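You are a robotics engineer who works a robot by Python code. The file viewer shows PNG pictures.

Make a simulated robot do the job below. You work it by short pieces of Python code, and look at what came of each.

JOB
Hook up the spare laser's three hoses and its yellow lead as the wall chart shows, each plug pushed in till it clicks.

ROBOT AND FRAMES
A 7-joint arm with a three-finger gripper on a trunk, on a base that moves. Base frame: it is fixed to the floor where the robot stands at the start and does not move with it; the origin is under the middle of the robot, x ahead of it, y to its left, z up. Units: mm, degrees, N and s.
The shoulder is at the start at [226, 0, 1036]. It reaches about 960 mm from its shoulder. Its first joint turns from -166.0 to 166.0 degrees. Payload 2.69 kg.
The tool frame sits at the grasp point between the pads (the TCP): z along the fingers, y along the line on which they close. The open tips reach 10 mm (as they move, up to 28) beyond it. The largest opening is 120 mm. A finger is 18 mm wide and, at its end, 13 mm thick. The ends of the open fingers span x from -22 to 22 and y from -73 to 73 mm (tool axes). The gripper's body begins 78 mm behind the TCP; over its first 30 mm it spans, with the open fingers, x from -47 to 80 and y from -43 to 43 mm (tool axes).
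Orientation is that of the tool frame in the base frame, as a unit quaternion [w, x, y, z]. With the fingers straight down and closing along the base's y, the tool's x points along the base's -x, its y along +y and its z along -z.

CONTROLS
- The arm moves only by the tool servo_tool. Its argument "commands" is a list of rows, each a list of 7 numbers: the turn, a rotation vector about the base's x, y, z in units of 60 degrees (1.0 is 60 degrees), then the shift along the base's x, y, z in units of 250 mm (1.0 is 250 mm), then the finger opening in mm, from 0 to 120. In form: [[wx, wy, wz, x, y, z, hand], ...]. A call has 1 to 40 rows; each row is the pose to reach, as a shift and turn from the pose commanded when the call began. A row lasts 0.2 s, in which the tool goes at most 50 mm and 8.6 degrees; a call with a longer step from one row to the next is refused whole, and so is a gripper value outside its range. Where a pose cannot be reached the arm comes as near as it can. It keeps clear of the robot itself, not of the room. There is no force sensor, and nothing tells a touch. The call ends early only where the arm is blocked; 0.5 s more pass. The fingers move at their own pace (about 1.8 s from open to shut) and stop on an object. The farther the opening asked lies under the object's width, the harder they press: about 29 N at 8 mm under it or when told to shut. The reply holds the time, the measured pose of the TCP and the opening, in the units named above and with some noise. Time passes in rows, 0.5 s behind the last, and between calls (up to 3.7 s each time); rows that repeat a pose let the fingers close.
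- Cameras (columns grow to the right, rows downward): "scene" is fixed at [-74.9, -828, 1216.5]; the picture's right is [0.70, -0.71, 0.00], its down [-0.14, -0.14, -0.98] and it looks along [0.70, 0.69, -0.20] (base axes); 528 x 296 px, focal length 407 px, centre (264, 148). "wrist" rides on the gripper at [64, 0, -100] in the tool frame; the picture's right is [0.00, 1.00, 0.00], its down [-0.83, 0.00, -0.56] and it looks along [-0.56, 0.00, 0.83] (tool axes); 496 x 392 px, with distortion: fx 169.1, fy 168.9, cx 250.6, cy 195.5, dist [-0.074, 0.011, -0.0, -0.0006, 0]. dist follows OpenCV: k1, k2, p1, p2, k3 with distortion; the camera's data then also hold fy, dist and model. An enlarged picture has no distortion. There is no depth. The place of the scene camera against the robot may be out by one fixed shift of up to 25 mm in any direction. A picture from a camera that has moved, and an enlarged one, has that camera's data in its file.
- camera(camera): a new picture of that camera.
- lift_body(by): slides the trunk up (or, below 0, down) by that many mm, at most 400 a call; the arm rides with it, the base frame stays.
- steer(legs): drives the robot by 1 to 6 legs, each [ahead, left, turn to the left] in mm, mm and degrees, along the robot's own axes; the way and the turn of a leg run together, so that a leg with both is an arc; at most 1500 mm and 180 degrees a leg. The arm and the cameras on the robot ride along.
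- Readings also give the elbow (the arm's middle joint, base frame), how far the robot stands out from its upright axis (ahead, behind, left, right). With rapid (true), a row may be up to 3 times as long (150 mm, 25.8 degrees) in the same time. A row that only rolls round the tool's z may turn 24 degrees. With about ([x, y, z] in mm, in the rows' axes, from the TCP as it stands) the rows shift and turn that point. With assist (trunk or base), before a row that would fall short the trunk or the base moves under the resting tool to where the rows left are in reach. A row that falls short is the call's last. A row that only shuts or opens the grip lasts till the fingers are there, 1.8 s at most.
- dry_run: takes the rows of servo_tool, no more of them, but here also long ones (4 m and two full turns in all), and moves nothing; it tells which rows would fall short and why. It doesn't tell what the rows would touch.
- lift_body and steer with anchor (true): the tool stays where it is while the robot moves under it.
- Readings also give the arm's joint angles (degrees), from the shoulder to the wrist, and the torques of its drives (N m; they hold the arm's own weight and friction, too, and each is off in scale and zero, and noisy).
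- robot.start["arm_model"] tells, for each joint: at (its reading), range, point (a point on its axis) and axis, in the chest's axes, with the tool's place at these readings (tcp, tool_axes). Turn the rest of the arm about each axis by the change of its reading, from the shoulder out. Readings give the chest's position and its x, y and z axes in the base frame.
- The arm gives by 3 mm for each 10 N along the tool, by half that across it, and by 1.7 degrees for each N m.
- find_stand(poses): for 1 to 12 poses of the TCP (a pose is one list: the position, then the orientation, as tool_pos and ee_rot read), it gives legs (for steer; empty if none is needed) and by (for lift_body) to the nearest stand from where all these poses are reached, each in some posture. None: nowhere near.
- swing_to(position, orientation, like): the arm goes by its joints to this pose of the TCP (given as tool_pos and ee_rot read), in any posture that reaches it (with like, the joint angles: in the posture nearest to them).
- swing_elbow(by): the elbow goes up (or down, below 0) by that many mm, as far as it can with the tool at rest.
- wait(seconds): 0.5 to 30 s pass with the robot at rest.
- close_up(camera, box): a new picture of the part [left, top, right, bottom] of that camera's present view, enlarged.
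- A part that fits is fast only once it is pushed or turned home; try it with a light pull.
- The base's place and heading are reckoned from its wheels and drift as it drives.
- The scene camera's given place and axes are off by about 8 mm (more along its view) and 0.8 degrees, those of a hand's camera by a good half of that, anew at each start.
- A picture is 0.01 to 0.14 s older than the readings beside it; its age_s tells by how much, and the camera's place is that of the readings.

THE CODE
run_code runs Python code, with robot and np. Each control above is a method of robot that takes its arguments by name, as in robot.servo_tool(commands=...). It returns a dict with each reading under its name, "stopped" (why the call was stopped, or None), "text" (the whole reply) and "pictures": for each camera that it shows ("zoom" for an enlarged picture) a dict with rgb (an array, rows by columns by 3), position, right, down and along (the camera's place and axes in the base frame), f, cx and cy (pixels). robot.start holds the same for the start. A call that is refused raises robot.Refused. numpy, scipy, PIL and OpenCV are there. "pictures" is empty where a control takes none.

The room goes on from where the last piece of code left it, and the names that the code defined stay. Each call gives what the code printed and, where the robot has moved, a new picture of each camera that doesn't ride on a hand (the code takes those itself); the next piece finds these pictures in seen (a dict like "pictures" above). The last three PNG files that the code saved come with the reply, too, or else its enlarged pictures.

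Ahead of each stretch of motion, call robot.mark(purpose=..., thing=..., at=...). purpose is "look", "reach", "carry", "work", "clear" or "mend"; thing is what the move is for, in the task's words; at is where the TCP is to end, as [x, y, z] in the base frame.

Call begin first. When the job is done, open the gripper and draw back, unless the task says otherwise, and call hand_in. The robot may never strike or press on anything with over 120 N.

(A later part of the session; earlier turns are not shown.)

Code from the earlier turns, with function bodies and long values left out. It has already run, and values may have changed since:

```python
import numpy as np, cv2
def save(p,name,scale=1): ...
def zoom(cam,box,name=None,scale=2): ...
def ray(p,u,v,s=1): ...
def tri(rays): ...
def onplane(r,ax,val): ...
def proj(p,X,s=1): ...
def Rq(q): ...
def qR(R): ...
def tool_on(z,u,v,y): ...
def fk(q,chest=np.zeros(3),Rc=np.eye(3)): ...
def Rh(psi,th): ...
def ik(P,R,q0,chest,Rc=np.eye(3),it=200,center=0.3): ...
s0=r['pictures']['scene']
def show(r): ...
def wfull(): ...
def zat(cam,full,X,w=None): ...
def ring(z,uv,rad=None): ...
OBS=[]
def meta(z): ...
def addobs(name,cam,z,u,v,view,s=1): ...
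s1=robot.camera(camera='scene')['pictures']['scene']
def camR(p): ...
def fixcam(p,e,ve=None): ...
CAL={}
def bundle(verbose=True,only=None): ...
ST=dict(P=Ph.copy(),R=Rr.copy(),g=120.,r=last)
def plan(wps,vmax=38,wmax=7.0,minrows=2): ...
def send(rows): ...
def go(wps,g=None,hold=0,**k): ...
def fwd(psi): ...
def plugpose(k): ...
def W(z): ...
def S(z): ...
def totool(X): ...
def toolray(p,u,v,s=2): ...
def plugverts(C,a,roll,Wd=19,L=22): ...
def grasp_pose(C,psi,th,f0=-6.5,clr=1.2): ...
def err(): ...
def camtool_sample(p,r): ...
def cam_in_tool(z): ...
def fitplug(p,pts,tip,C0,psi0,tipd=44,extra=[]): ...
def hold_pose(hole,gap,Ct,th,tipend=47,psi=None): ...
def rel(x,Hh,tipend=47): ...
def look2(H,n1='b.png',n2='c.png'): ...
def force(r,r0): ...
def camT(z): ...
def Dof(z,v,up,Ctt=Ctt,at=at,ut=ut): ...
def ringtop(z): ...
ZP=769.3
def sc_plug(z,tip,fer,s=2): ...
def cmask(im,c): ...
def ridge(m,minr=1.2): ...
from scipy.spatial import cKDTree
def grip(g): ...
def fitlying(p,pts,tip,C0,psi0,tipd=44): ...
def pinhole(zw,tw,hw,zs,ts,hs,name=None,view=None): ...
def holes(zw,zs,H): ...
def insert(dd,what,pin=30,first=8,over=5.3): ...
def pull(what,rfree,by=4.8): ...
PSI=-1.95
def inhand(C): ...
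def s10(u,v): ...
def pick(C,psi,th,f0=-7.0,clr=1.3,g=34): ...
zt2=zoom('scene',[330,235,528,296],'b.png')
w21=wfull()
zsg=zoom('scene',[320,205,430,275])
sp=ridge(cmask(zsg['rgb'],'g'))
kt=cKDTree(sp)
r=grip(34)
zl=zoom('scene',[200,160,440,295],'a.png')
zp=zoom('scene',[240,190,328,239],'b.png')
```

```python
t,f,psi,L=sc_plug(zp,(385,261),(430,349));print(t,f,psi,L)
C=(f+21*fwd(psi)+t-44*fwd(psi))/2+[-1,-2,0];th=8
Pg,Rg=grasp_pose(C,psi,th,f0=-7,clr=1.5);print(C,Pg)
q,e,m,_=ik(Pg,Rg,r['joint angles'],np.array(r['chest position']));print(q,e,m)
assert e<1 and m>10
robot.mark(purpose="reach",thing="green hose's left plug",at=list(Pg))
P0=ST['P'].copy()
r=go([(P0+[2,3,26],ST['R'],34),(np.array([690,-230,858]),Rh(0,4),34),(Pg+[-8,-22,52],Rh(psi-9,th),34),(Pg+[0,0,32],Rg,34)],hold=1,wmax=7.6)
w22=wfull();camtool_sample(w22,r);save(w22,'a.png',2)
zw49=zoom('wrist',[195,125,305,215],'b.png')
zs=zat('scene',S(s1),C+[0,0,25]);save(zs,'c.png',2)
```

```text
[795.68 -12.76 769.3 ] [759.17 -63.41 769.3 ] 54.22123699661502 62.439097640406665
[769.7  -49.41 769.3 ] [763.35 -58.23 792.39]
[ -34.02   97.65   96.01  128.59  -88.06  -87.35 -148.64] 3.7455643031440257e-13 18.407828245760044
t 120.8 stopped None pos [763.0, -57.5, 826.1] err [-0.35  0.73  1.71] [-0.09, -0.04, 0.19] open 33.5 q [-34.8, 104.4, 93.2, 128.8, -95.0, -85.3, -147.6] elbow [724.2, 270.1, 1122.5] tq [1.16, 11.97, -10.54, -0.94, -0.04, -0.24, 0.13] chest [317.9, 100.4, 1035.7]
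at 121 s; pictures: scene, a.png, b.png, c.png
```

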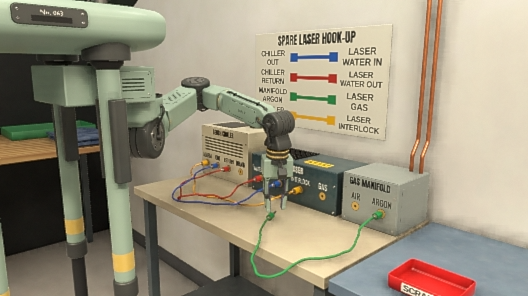

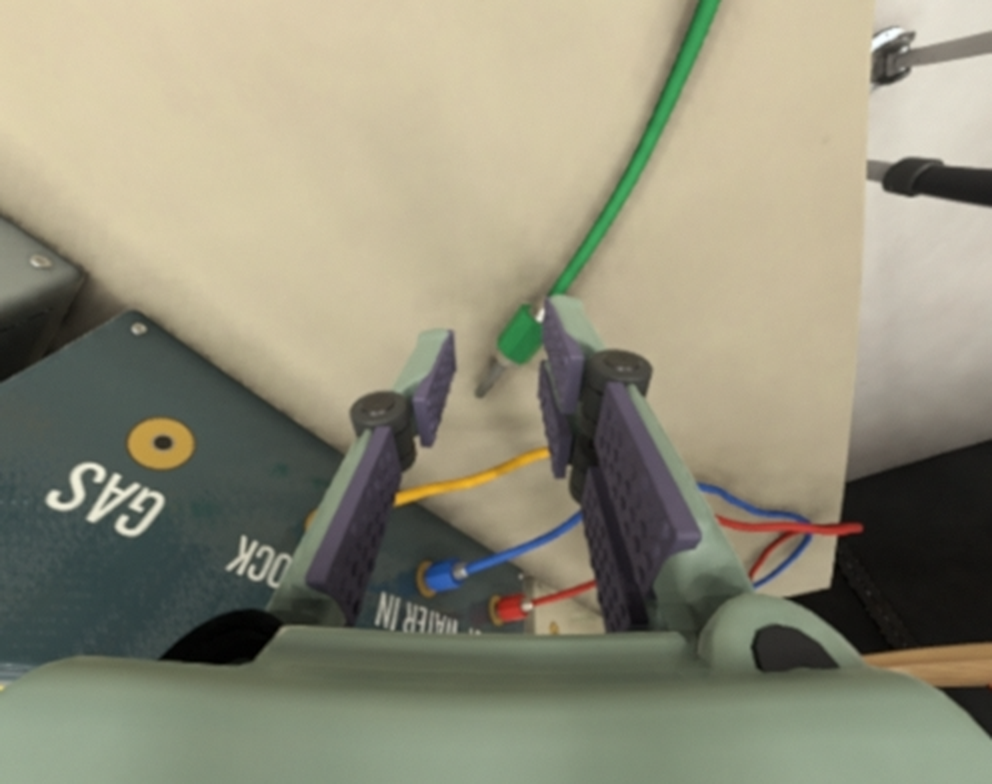

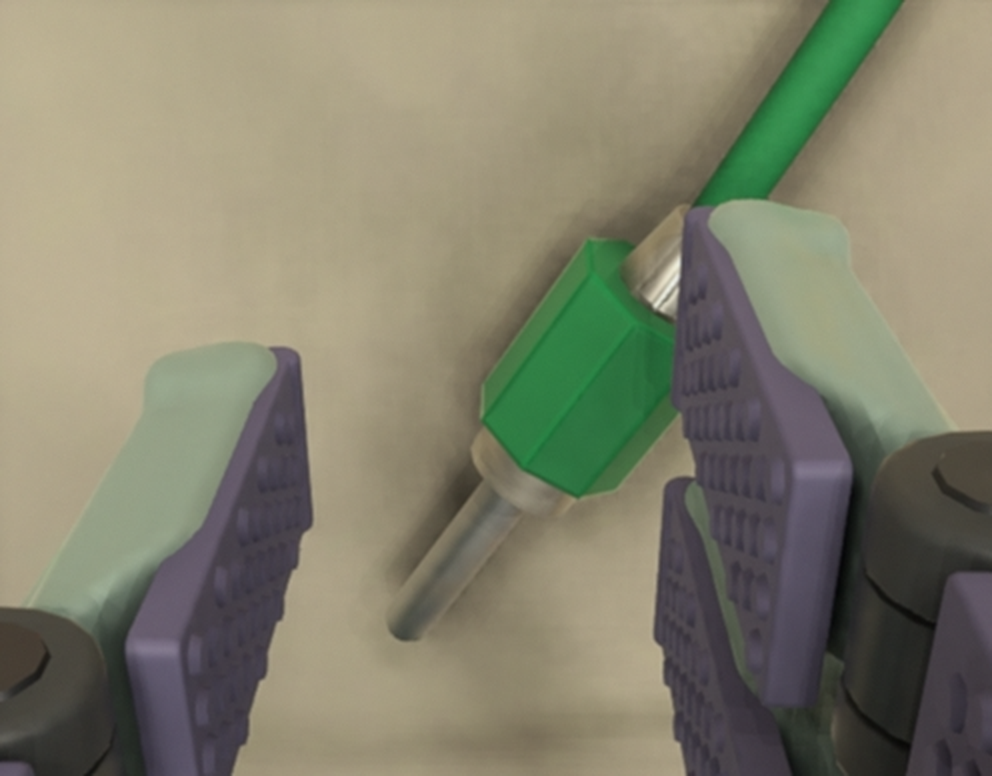

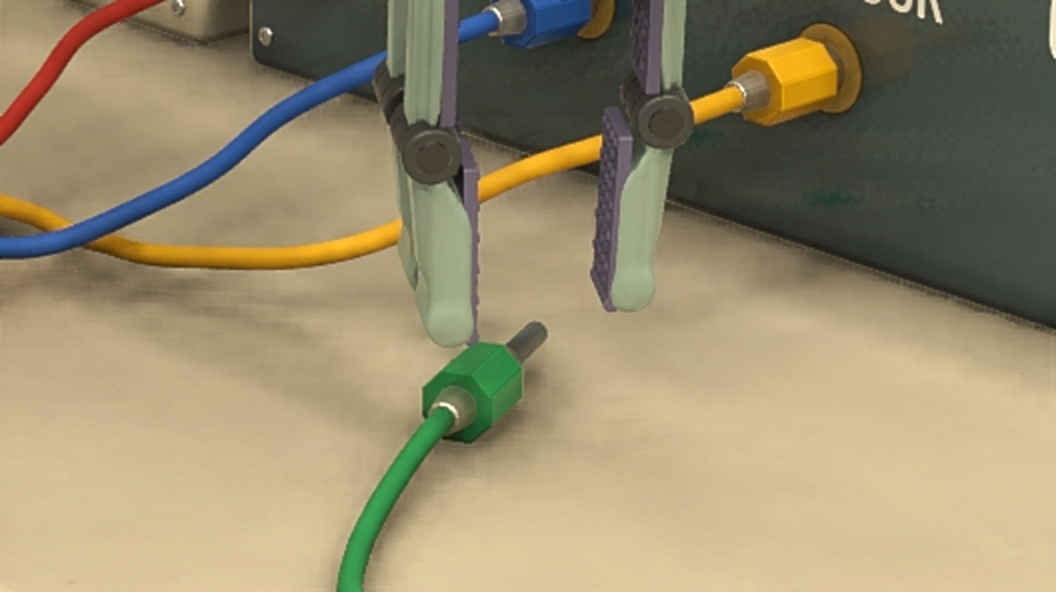

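```python
zchk=zoom('wrist',[195,125,305,215],'b.png')
print('shift',np.argwhere(cmask(zchk['rgb'],'g')).mean(0)-np.argwhere(cmask(zw49['rgb'],'g')).mean(0))
pts={(0,4):(589,240),(0,3):(593,273),(0,2):(634,320),(1,4):(483,387),(1,3):(483,421),(1,2):(523,468),(1,1):(577,497),(1,0):(615,489)}
x,e=fitplug(W(zw49),pts,(410,618),C,25,extra=[(S(zs),44,(536,334))]);print(x,e)
C,psi,e=fitlying(W(zw49),pts,(410,618),C,25);print(C,psi,e)
zl=zoom('scene',[200,160,440,295],'a.png')
```

```text
shift [ 0.02 -0.03]
[761.47 -38.12 768.65  22.61   1.21  -0.05] 2.291235691414613
[761.2  -38.46 769.3 ] 22.972176061437697 3.325054941327494
at 121 s; pictures: b.png, a.png
```

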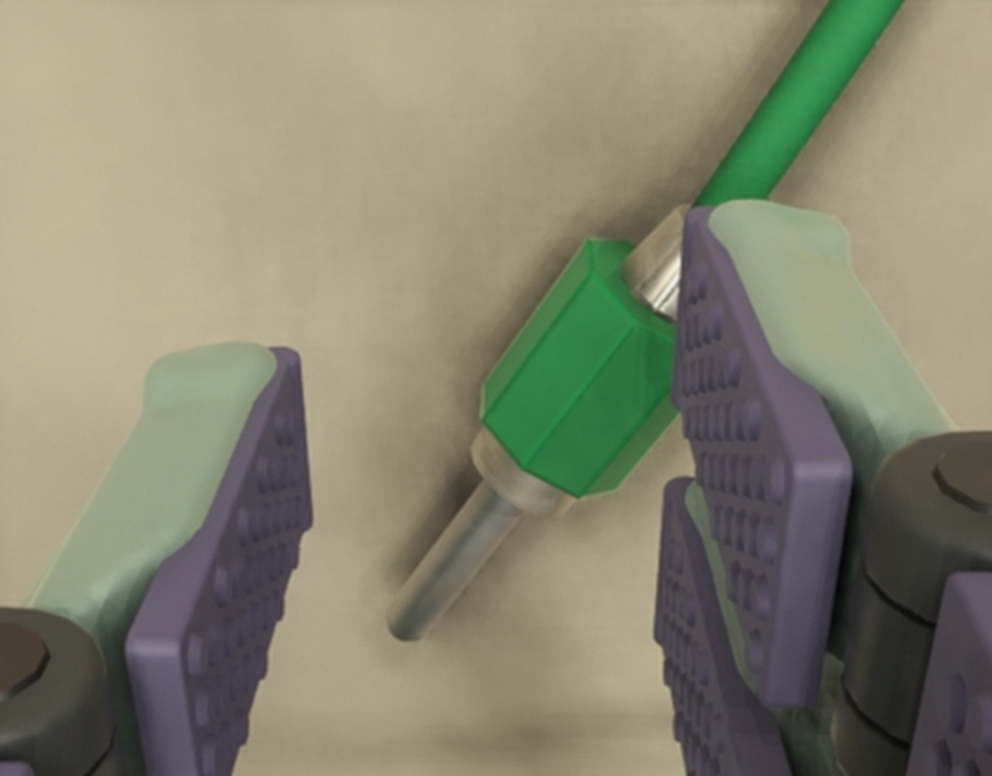

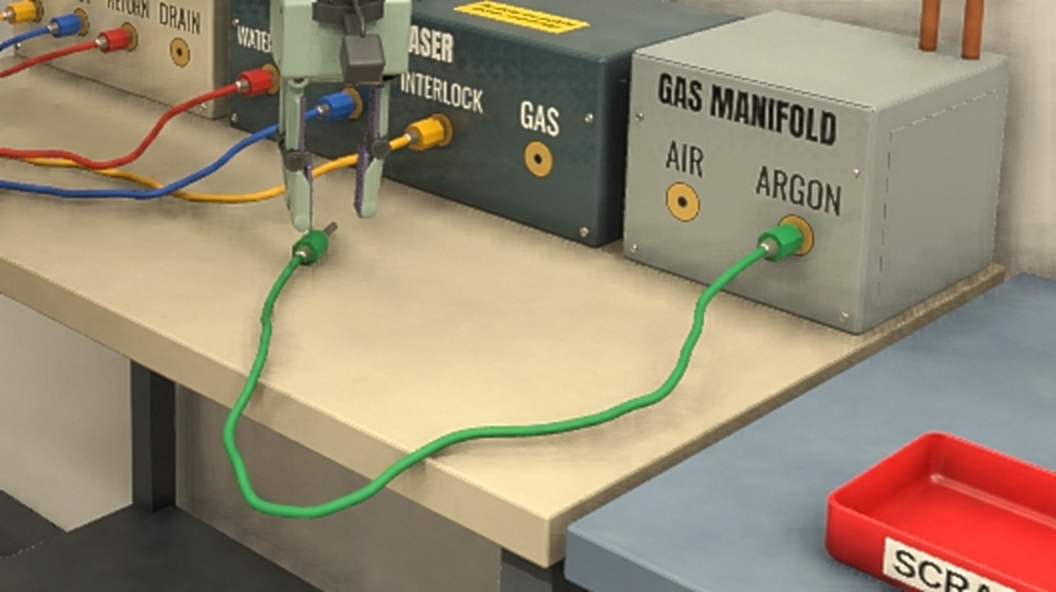

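```python
C=np.array([761.3,-38.3,769.1]);psi=22.8
Pg,Rg=grasp_pose(C,psi,th,f0=-6.9,clr=1.6);print(Pg)
robot.mark(purpose="reach",thing="green hose's left plug",at=list(Pg))
r=go([(Pg+[0.5,-1,22],Rh(psi+2,th),34),(Pg,Rg,34)],vmax=14)
zq=zoom('wrist',[195,150,305,240],'a.png')
m=cmask(zq['rgb'],'g');m[:70]=False;cen=np.argwhere(m).mean(0)[::-1]*2;print(cen,np.array(r['tool_pos'])-Pg)
if abs(cen[0]-485)<25 and abs(cen[1]-305)<25:
    r=grip(10)
    zw50=zoom('wrist',[195,150,305,240],'b.png');Ct=inhand(C);print(Ct)
zs=zat('scene',S(s1),C+[0,0,15]);save(zs,'c.png',2)
```

```text
[751.37 -42.47 792.49]
t 122.8 stopped None pos [751.6, -41.4, 792.9] err [0.23 1.07 0.41] [-0.1, 0.03, -0.03] open 33.5 q [-39.5, 101.2, 96.4, 135.0, -86.3, -81.3, -118.7] elbow [714.6, 299.8, 1099.7] tq [0.17, 11.51, -9.8, 0.06, 0.26, 0.0, 0.11] chest [318.8, 101.1, 1034.5]
[480.89 317.34] [0.23 1.07 0.41]
t 123.8 stopped None pos [751.7, -41.2, 792.8] err [0.33 1.27 0.31] [-0.1, 0.02, 0.08] open 18.5 q [-39.5, 101.2, 96.4, 135.0, -86.3, -81.3, -118.7] elbow [714.6, 299.8, 1099.7] tq [0.73, 11.92, -10.04, -0.11, 0.19, -0.05, 0.1] chest [318.8, 101.1, 1034.5]
[-6.6   0.2  24.85]
at 124 s; pictures: scene, a.png, b.png, c.png
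```

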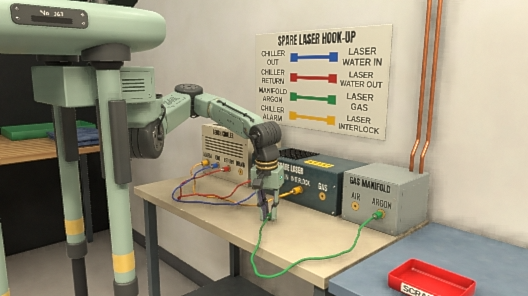

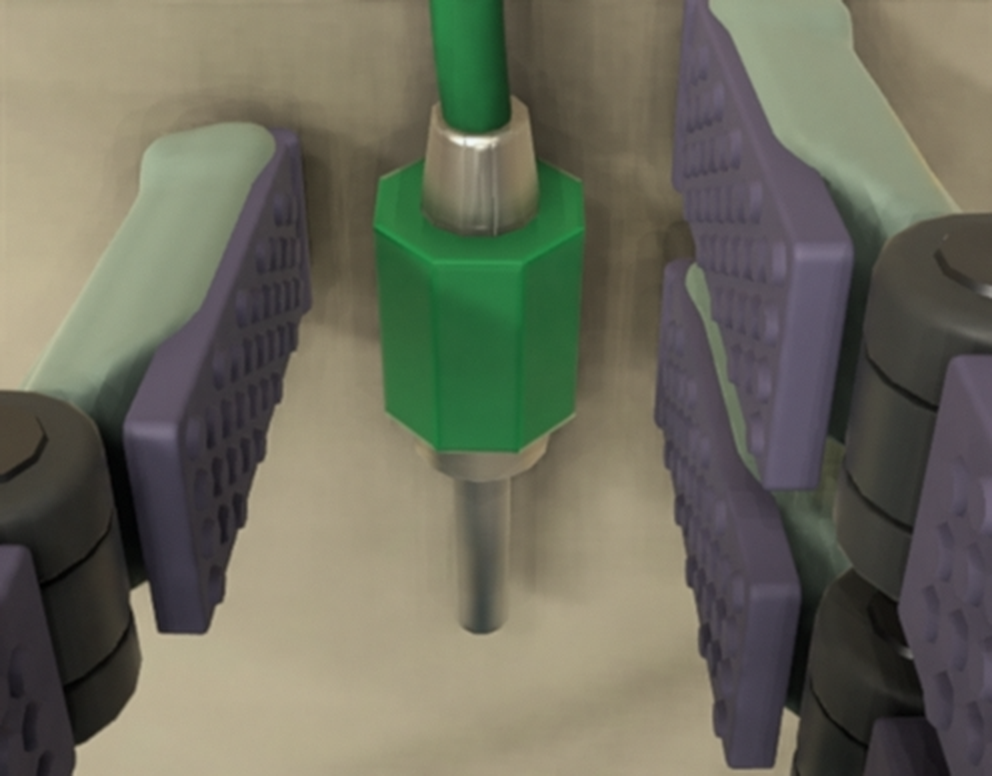

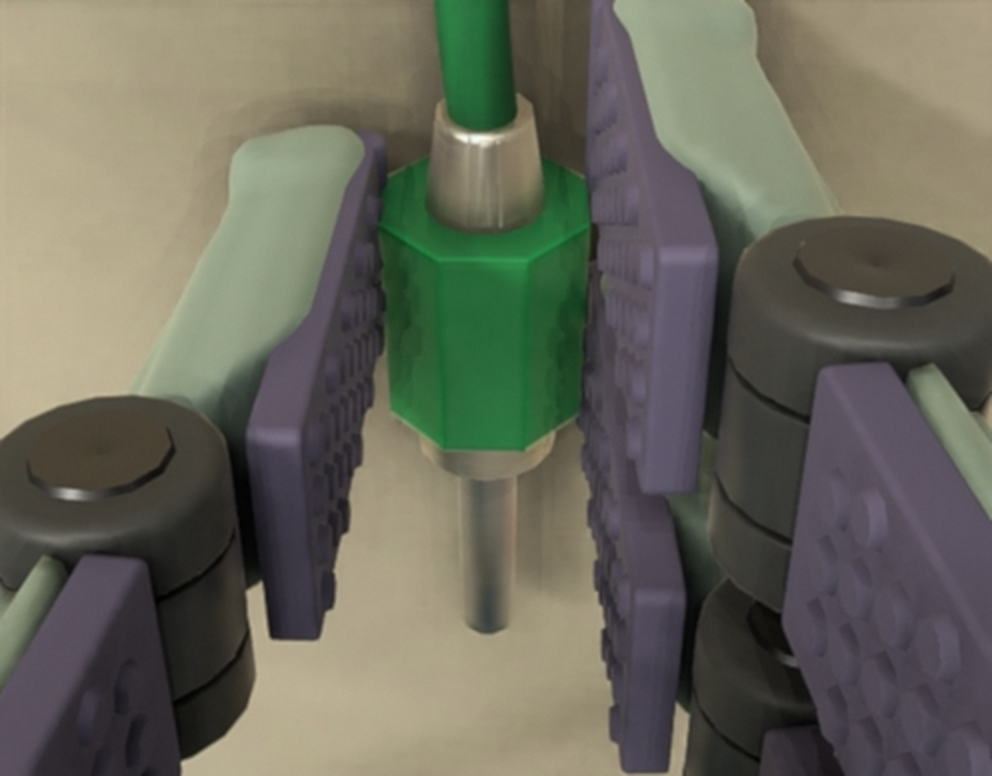

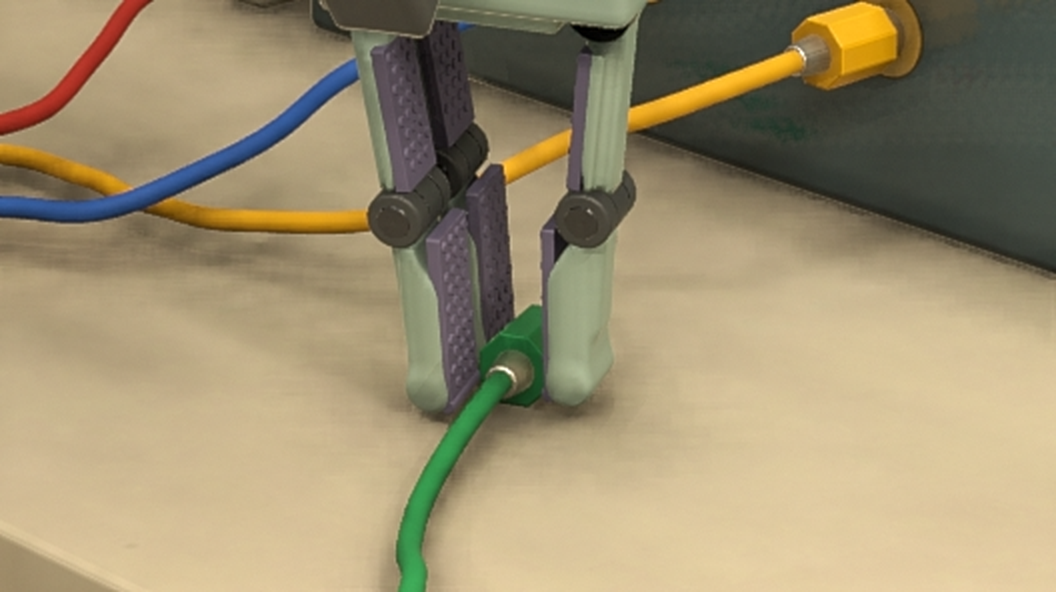

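```python
Ct=np.array([-7.6,0.2,24.2])
H=CAL['X']['GAS'].copy()
P1,R1=hold_pose(H+[0,0,0.4],7,Ct,th);P1+=fwd(PSI+90)*(-0.6);print(P1)
robot.mark(purpose="carry",thing="green hose's left plug to the laser's GAS socket",at=list(P1))
P0=ST['P'].copy()
r=go([(P0+[7,-9,22],Rh(psi-4,th),10),(np.array([805,-98,837]),Rh(4,th),10),(P1-fwd(PSI)*14,R1,10),(P1,R1,10)],hold=1,vmax=28)
w23=wfull();camtool_sample(w23,r)
zw51,zs=look2(H);holes(zw51,zs,H)
save(zs['rgb'][110:175,240:330],'a.png',10)
```

```text
[ 852.31 -111.16  838.59]
t 125.6 stopped None pos [852.6, -111.1, 838.2] err [ 0.29  0.06 -0.39] [0.28, 0.08, -0.33] open 18.9 q [-29.1, 101.4, 92.0, 113.3, -91.8, -82.8, -82.1] elbow [746.0, 242.8, 1104.2] tq [1.29, 14.85, -11.42, -1.09, 0.29, 0.0, 0.06] chest [318.8, 101.1, 1034.7]
auto hole [484.77 661.95] [602.62 268.69]
at 126 s; pictures: scene, b.png, c.png, a.png
```

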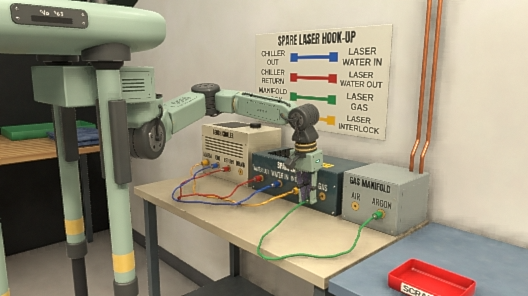

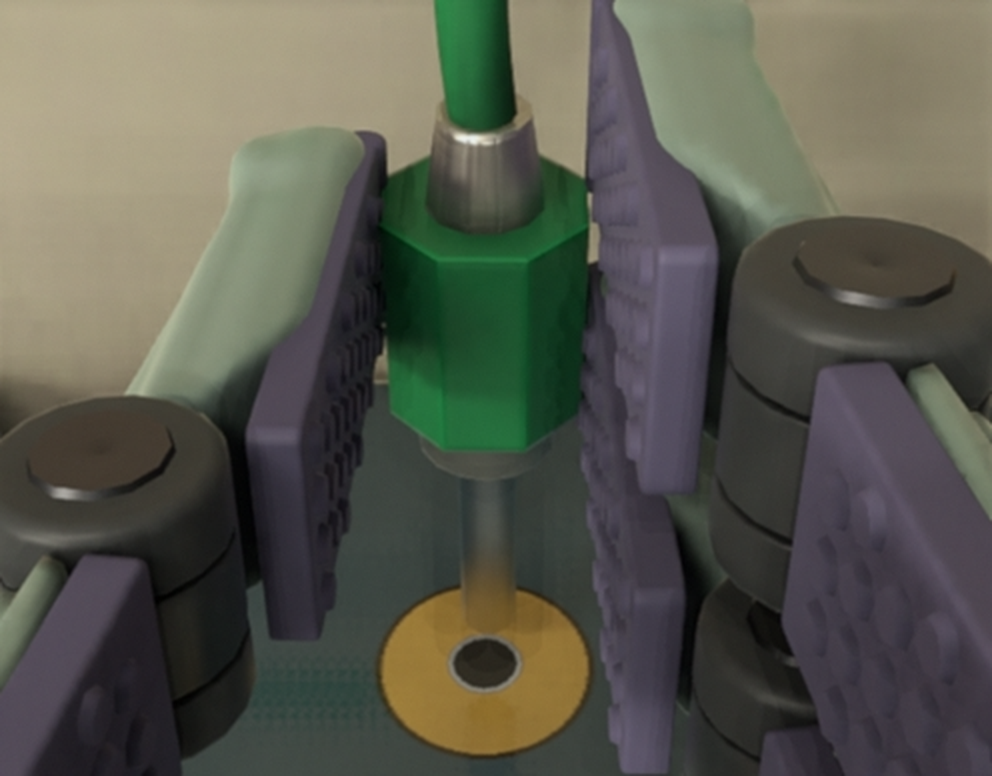

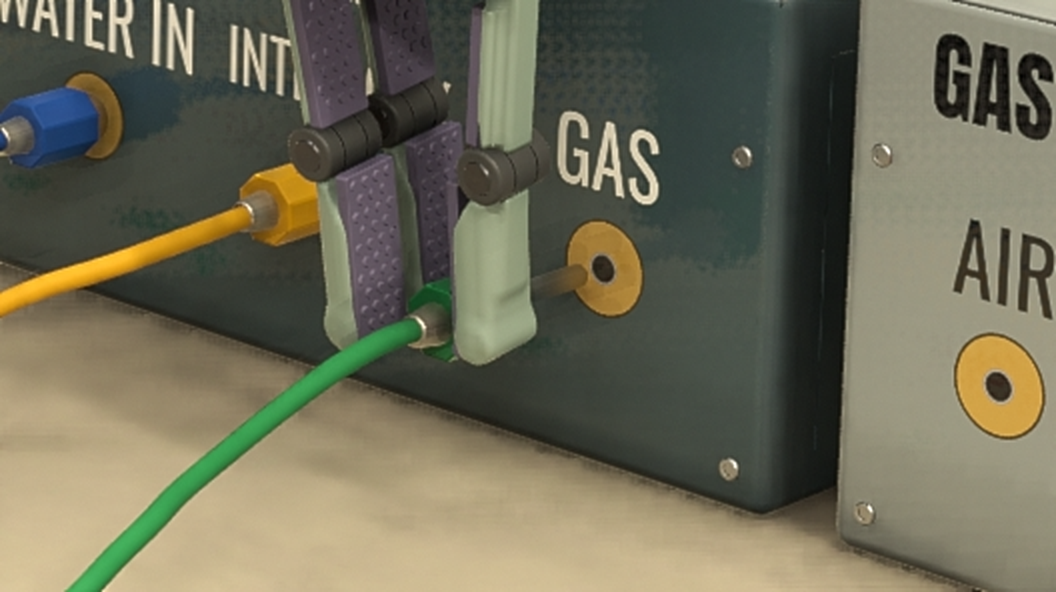

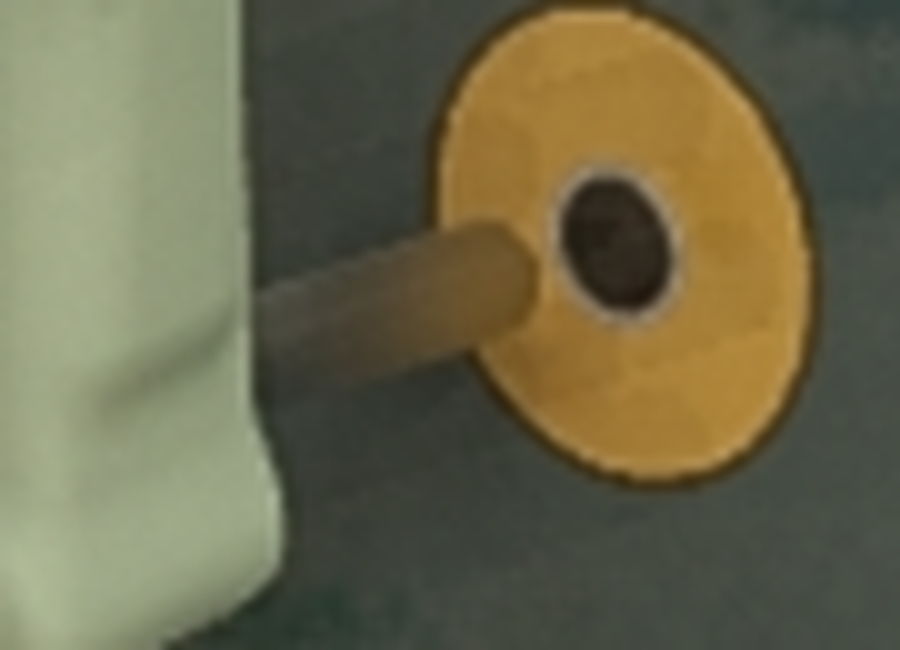

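```python
dd,Xt,Hh=pinhole(zw51,(489,606),(484.8,662),zs,s10(482,278),s10(616,243))
if abs(dd[1])<3 and abs(dd[2])<3:
    ok,rfree=insert(dd,"push the green hose's left plug into GAS",over=5.6)
    zw52=zoom('wrist',[195,150,305,240],'b.png')
    F=force(ST['r'],rfree);depth=(np.array(ST['r']['tool_pos'])-rfree['tool_pos'])@fwd(PSI)-dd[0]
    if ok and depth>28.8 and F[0]>8:
        r=pull("light pull on the green plug in GAS",rfree,by=5.2)
        zw53=zoom('wrist',[195,150,305,240],'c.png')
    zl=zoom('scene',[160,150,400,285],'a.png')
```

```text
tip [ 906.73 -111.47  815.29] in tool [-50.43   1.68  30.15] hole [ 917.08 -112.35  815.08] [0.45 0.37] gap,left,up [ 7.37 -0.53 -0.2 ]
t 127.0 stopped None pos [867.6, -111.7, 838.9] err [-0.05  0.51  0.51] [0.27, 0.08, -0.22] open 18.9 q [-28.3, 100.9, 92.1, 110.3, -91.7, -83.1, -80.0] elbow [746.3, 237.0, 1100.9] tq [0.88, 15.63, -12.73, -1.27, 0.37, -0.05, 0.12] chest [318.9, 101.1, 1034.6]
force [-0.26  0.27  3.35] depth 7.6
t 128.6 stopped None pos [889.3, -112.1, 837.8] err [-5.94  1.05 -0.59] [0.4, 0.88, -0.21] open 18.9 q [-26.9, 100.6, 92.7, 105.1, -92.6, -83.3, -76.1] elbow [749.1, 227.1, 1100.4] tq [-1.33, 17.65, -13.61, -5.34, 4.06, 1.71, 0.13] chest [317.4, 101.3, 1033.6]
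force [15.54 -2.92  0.39] depth 29.3
t 129.7 stopped None pos [888.6, -112.3, 838.1] err [ 4.53  0.47 -0.29] [0.02, -0.6, -0.12] open 18.2 q [-27.6, 100.6, 92.5, 106.9, -91.0, -82.7, -77.5] elbow [747.3, 235.2, 1098.1] tq [2.36, 14.24, -11.12, 3.41, -2.93, -0.94, -0.01] chest [319.2, 100.7, 1035.2]
force [-13.49   1.07   2.56] came out by 0.7
at 130 s; pictures: scene, b.png, c.png, a.png
```

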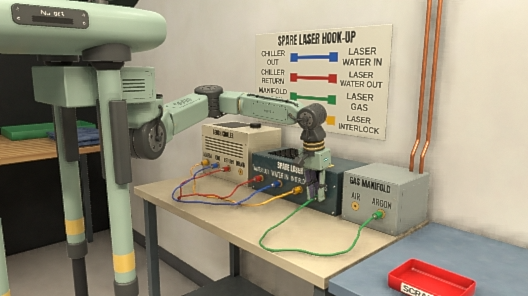

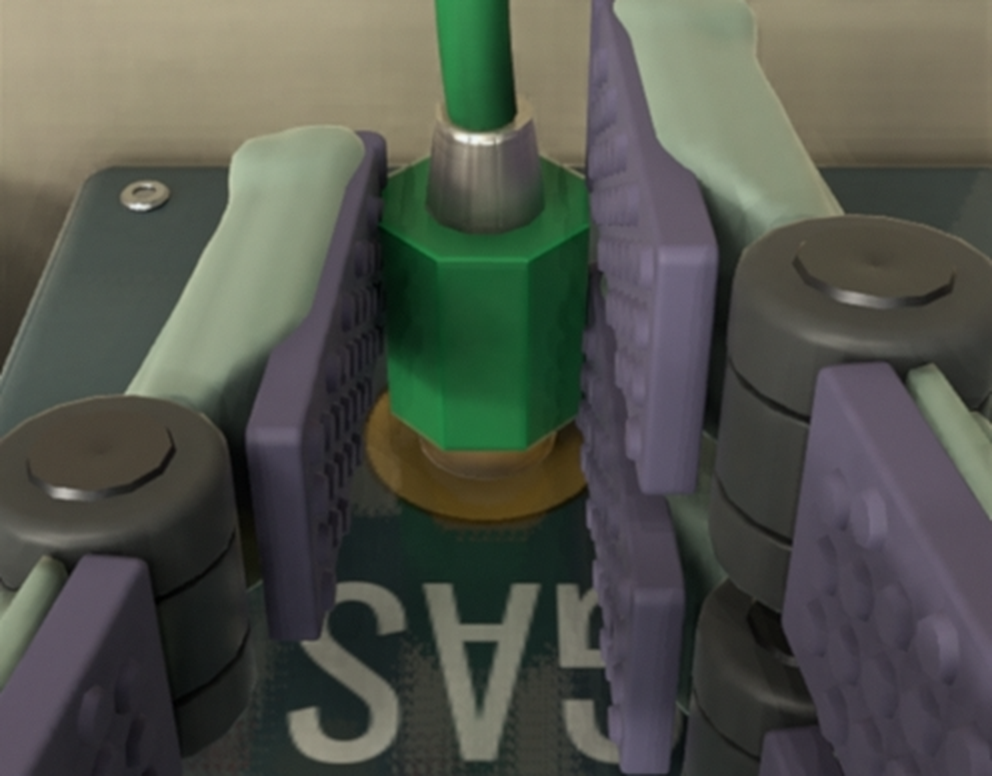

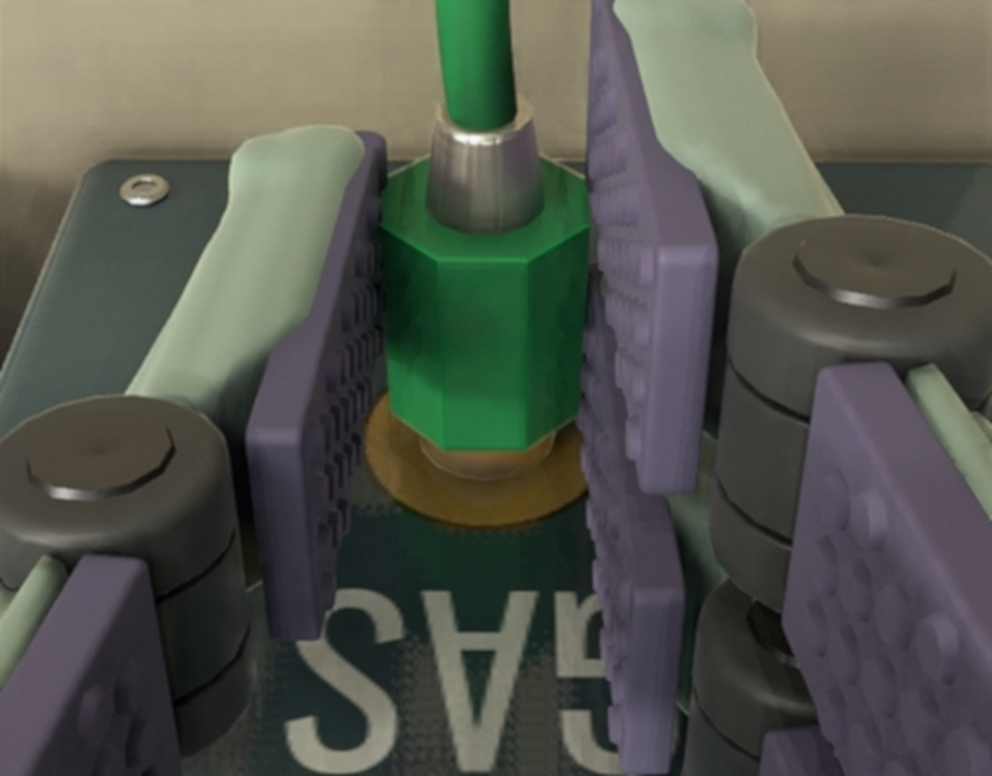

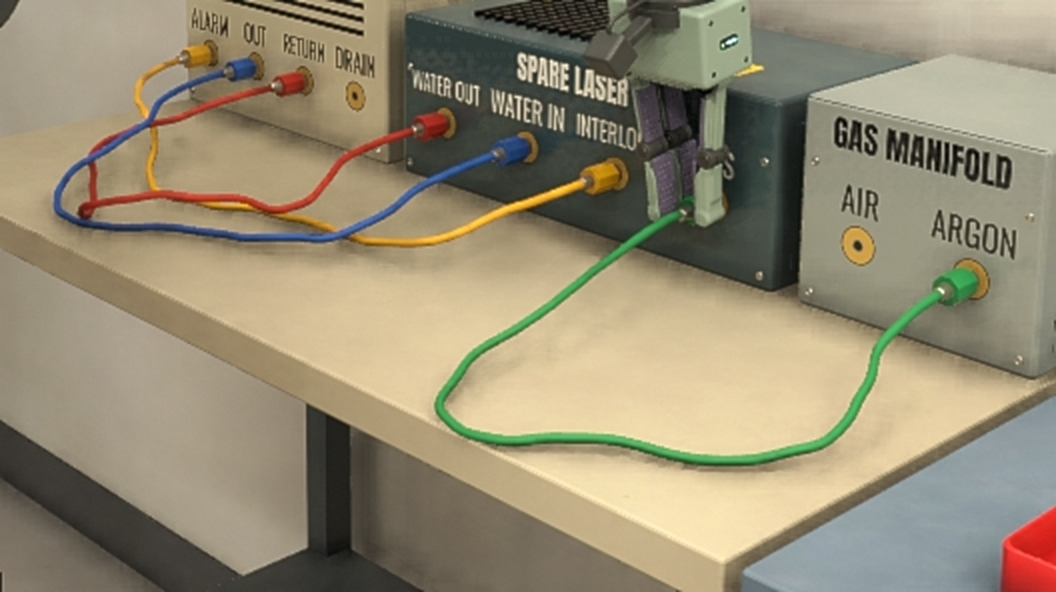

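```python
Pend=np.array([740,-100,1000.])
robot.mark(purpose="clear",thing="green plug in GAS",at=list(Pend))
r=grip(34)
P0=ST['P'].copy()
r=go([(P0+[-10,0,28],ST['R'],36),(np.array([815,-107,935]),ST['R'],80),(Pend,Rh(PSI,5),120)],hold=2)
za=zoom('scene',[190,145,278,194],'a.png');zb=zoom('scene',[245,165,333,214],'b.png');zc=zoom('scene',[310,180,398,229],'c.png')
```

```text
t 130.4 stopped None pos [883.8, -113.6, 838.9] err [-0.27 -0.83  0.51] [0.15, 0.08, -0.11] open 33.7 q [-27.5, 100.6, 92.3, 107.1, -91.7, -83.0, -77.6] elbow [747.3, 235.2, 1098.1] tq [1.18, 14.94, -11.71, -1.12, 0.09, 0.01, 0.14] chest [318.1, 101.0, 1035.1]
t 132.7 stopped None pos [741.4, -99.8, 998.9] err [ 1.4  0.2 -1.1] [-0.02, -0.04, -0.23] open 120.0 q [-33.6, 110.2, 67.8, 122.0, -113.7, -96.9, -91.4] elbow [714.7, 259.2, 1175.6] tq [1.25, 11.15, -9.4, -3.42, 0.02, -0.08, 0.11] chest [317.9, 101.5, 1038.8]
at 133 s; pictures: scene, a.png, b.png, c.png
```

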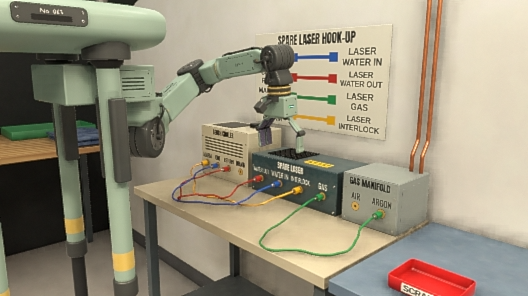

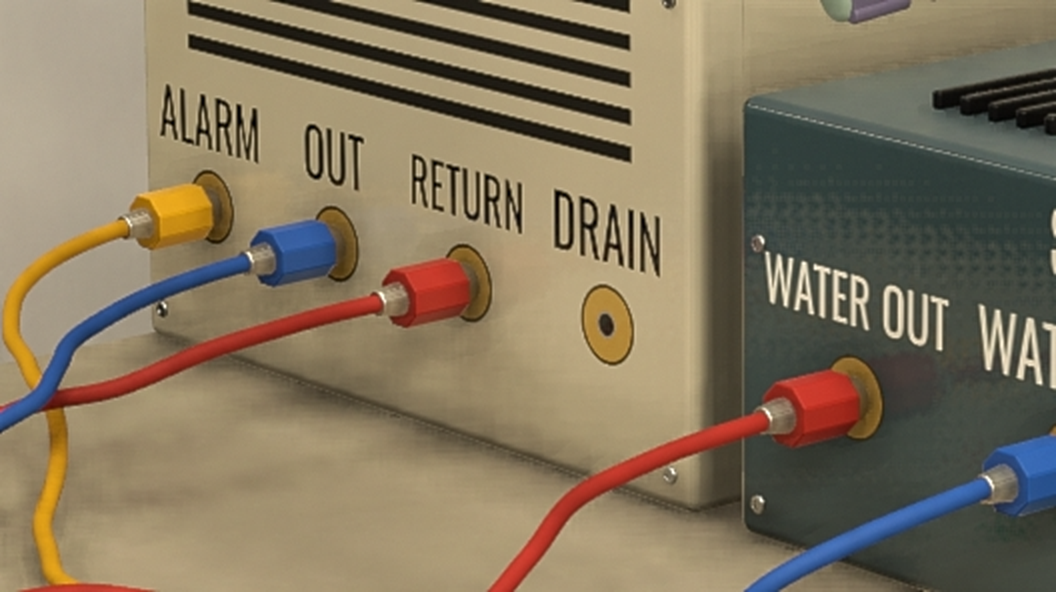

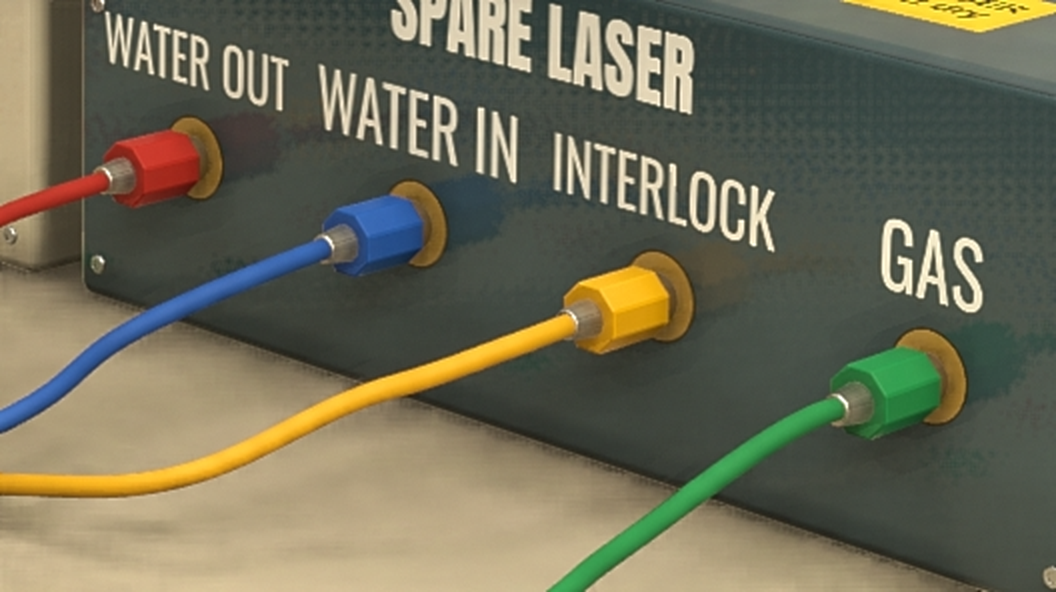

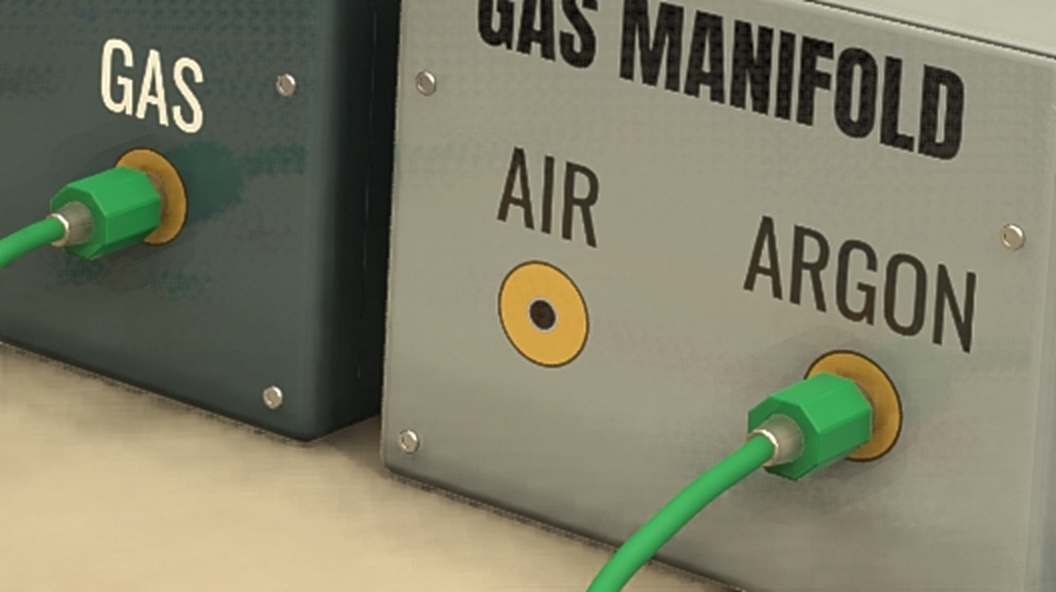

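```python
tiles=[]
for n,z in [('ALARM',za),('OUT',za),('RETURN',za),('WOUT',zb),('WIN',zb),('INTERLOCK',zb),('GAS',zc),('ARGON',zc)]:
    o=[o for o in OBS if o['n']==n and o['cam']=='s'][0]
    Hs=onplane(ray(S(o['p']),o['u'],o['v']),0,CAL['X'][n][0])
    im=cv2.resize(z['rgb'],None,fx=4,fy=4,interpolation=cv2.INTER_CUBIC)
    for v in plugverts(Hs-fwd(PSI)*17,fwd(PSI),0,18,22): cv2.circle(im,tuple(int(round(k)) for k in proj(S(z),v,4)),2,(255,255,255),-1)
    c=proj(S(z),Hs-fwd(PSI)*17,4).astype(int);im=np.pad(im,((200,200),(200,200),(0,0)));tiles.append(im[c[1]+50:c[1]+350,c[0]+30:c[0]+370])
save(np.vstack([np.hstack(tiles[:4]),np.hstack(tiles[4:])]),'a.png')
s9=robot.camera(camera='scene')['pictures']['scene']
for s_ in (s0,s9):
    m=cmask(s_['rgb'],'r');m[:,:380]=False;m[:250]=False;print('tray',np.argwhere(m).mean(0),m.sum())
```

```text
tray [279.41 430.25] 2018
tray [279.41 430.15] 2022
at 133 s; pictures: a.png
```

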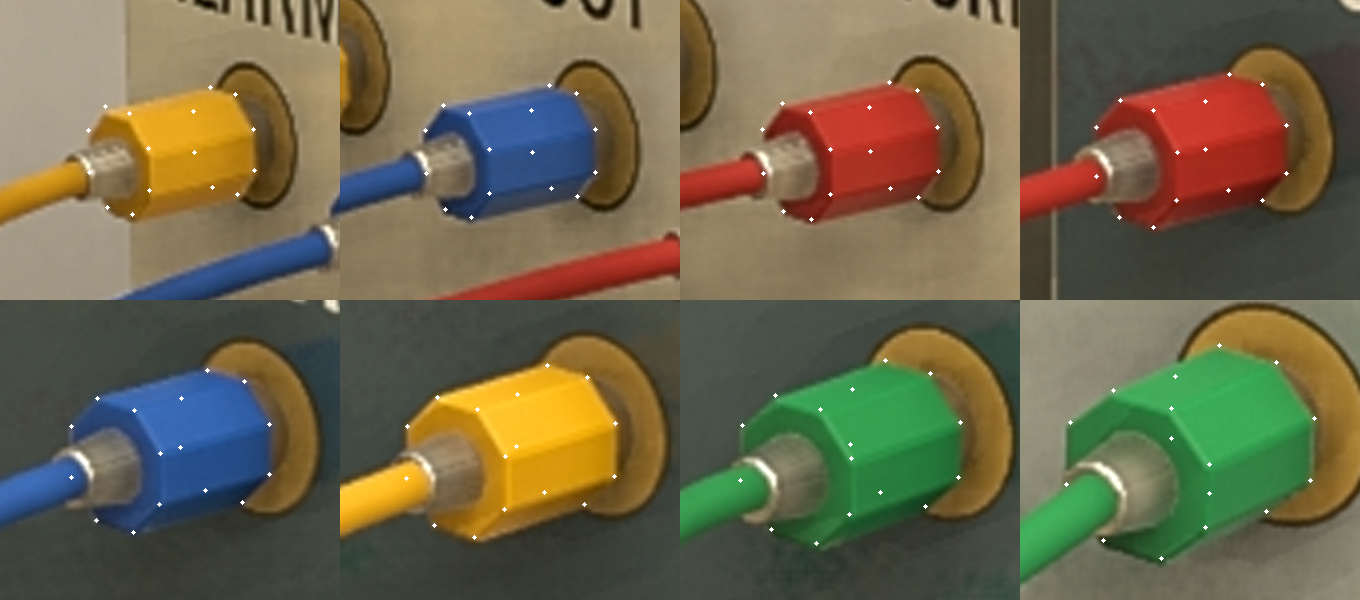

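Request:
hand_in()

```text
Handed in.
```

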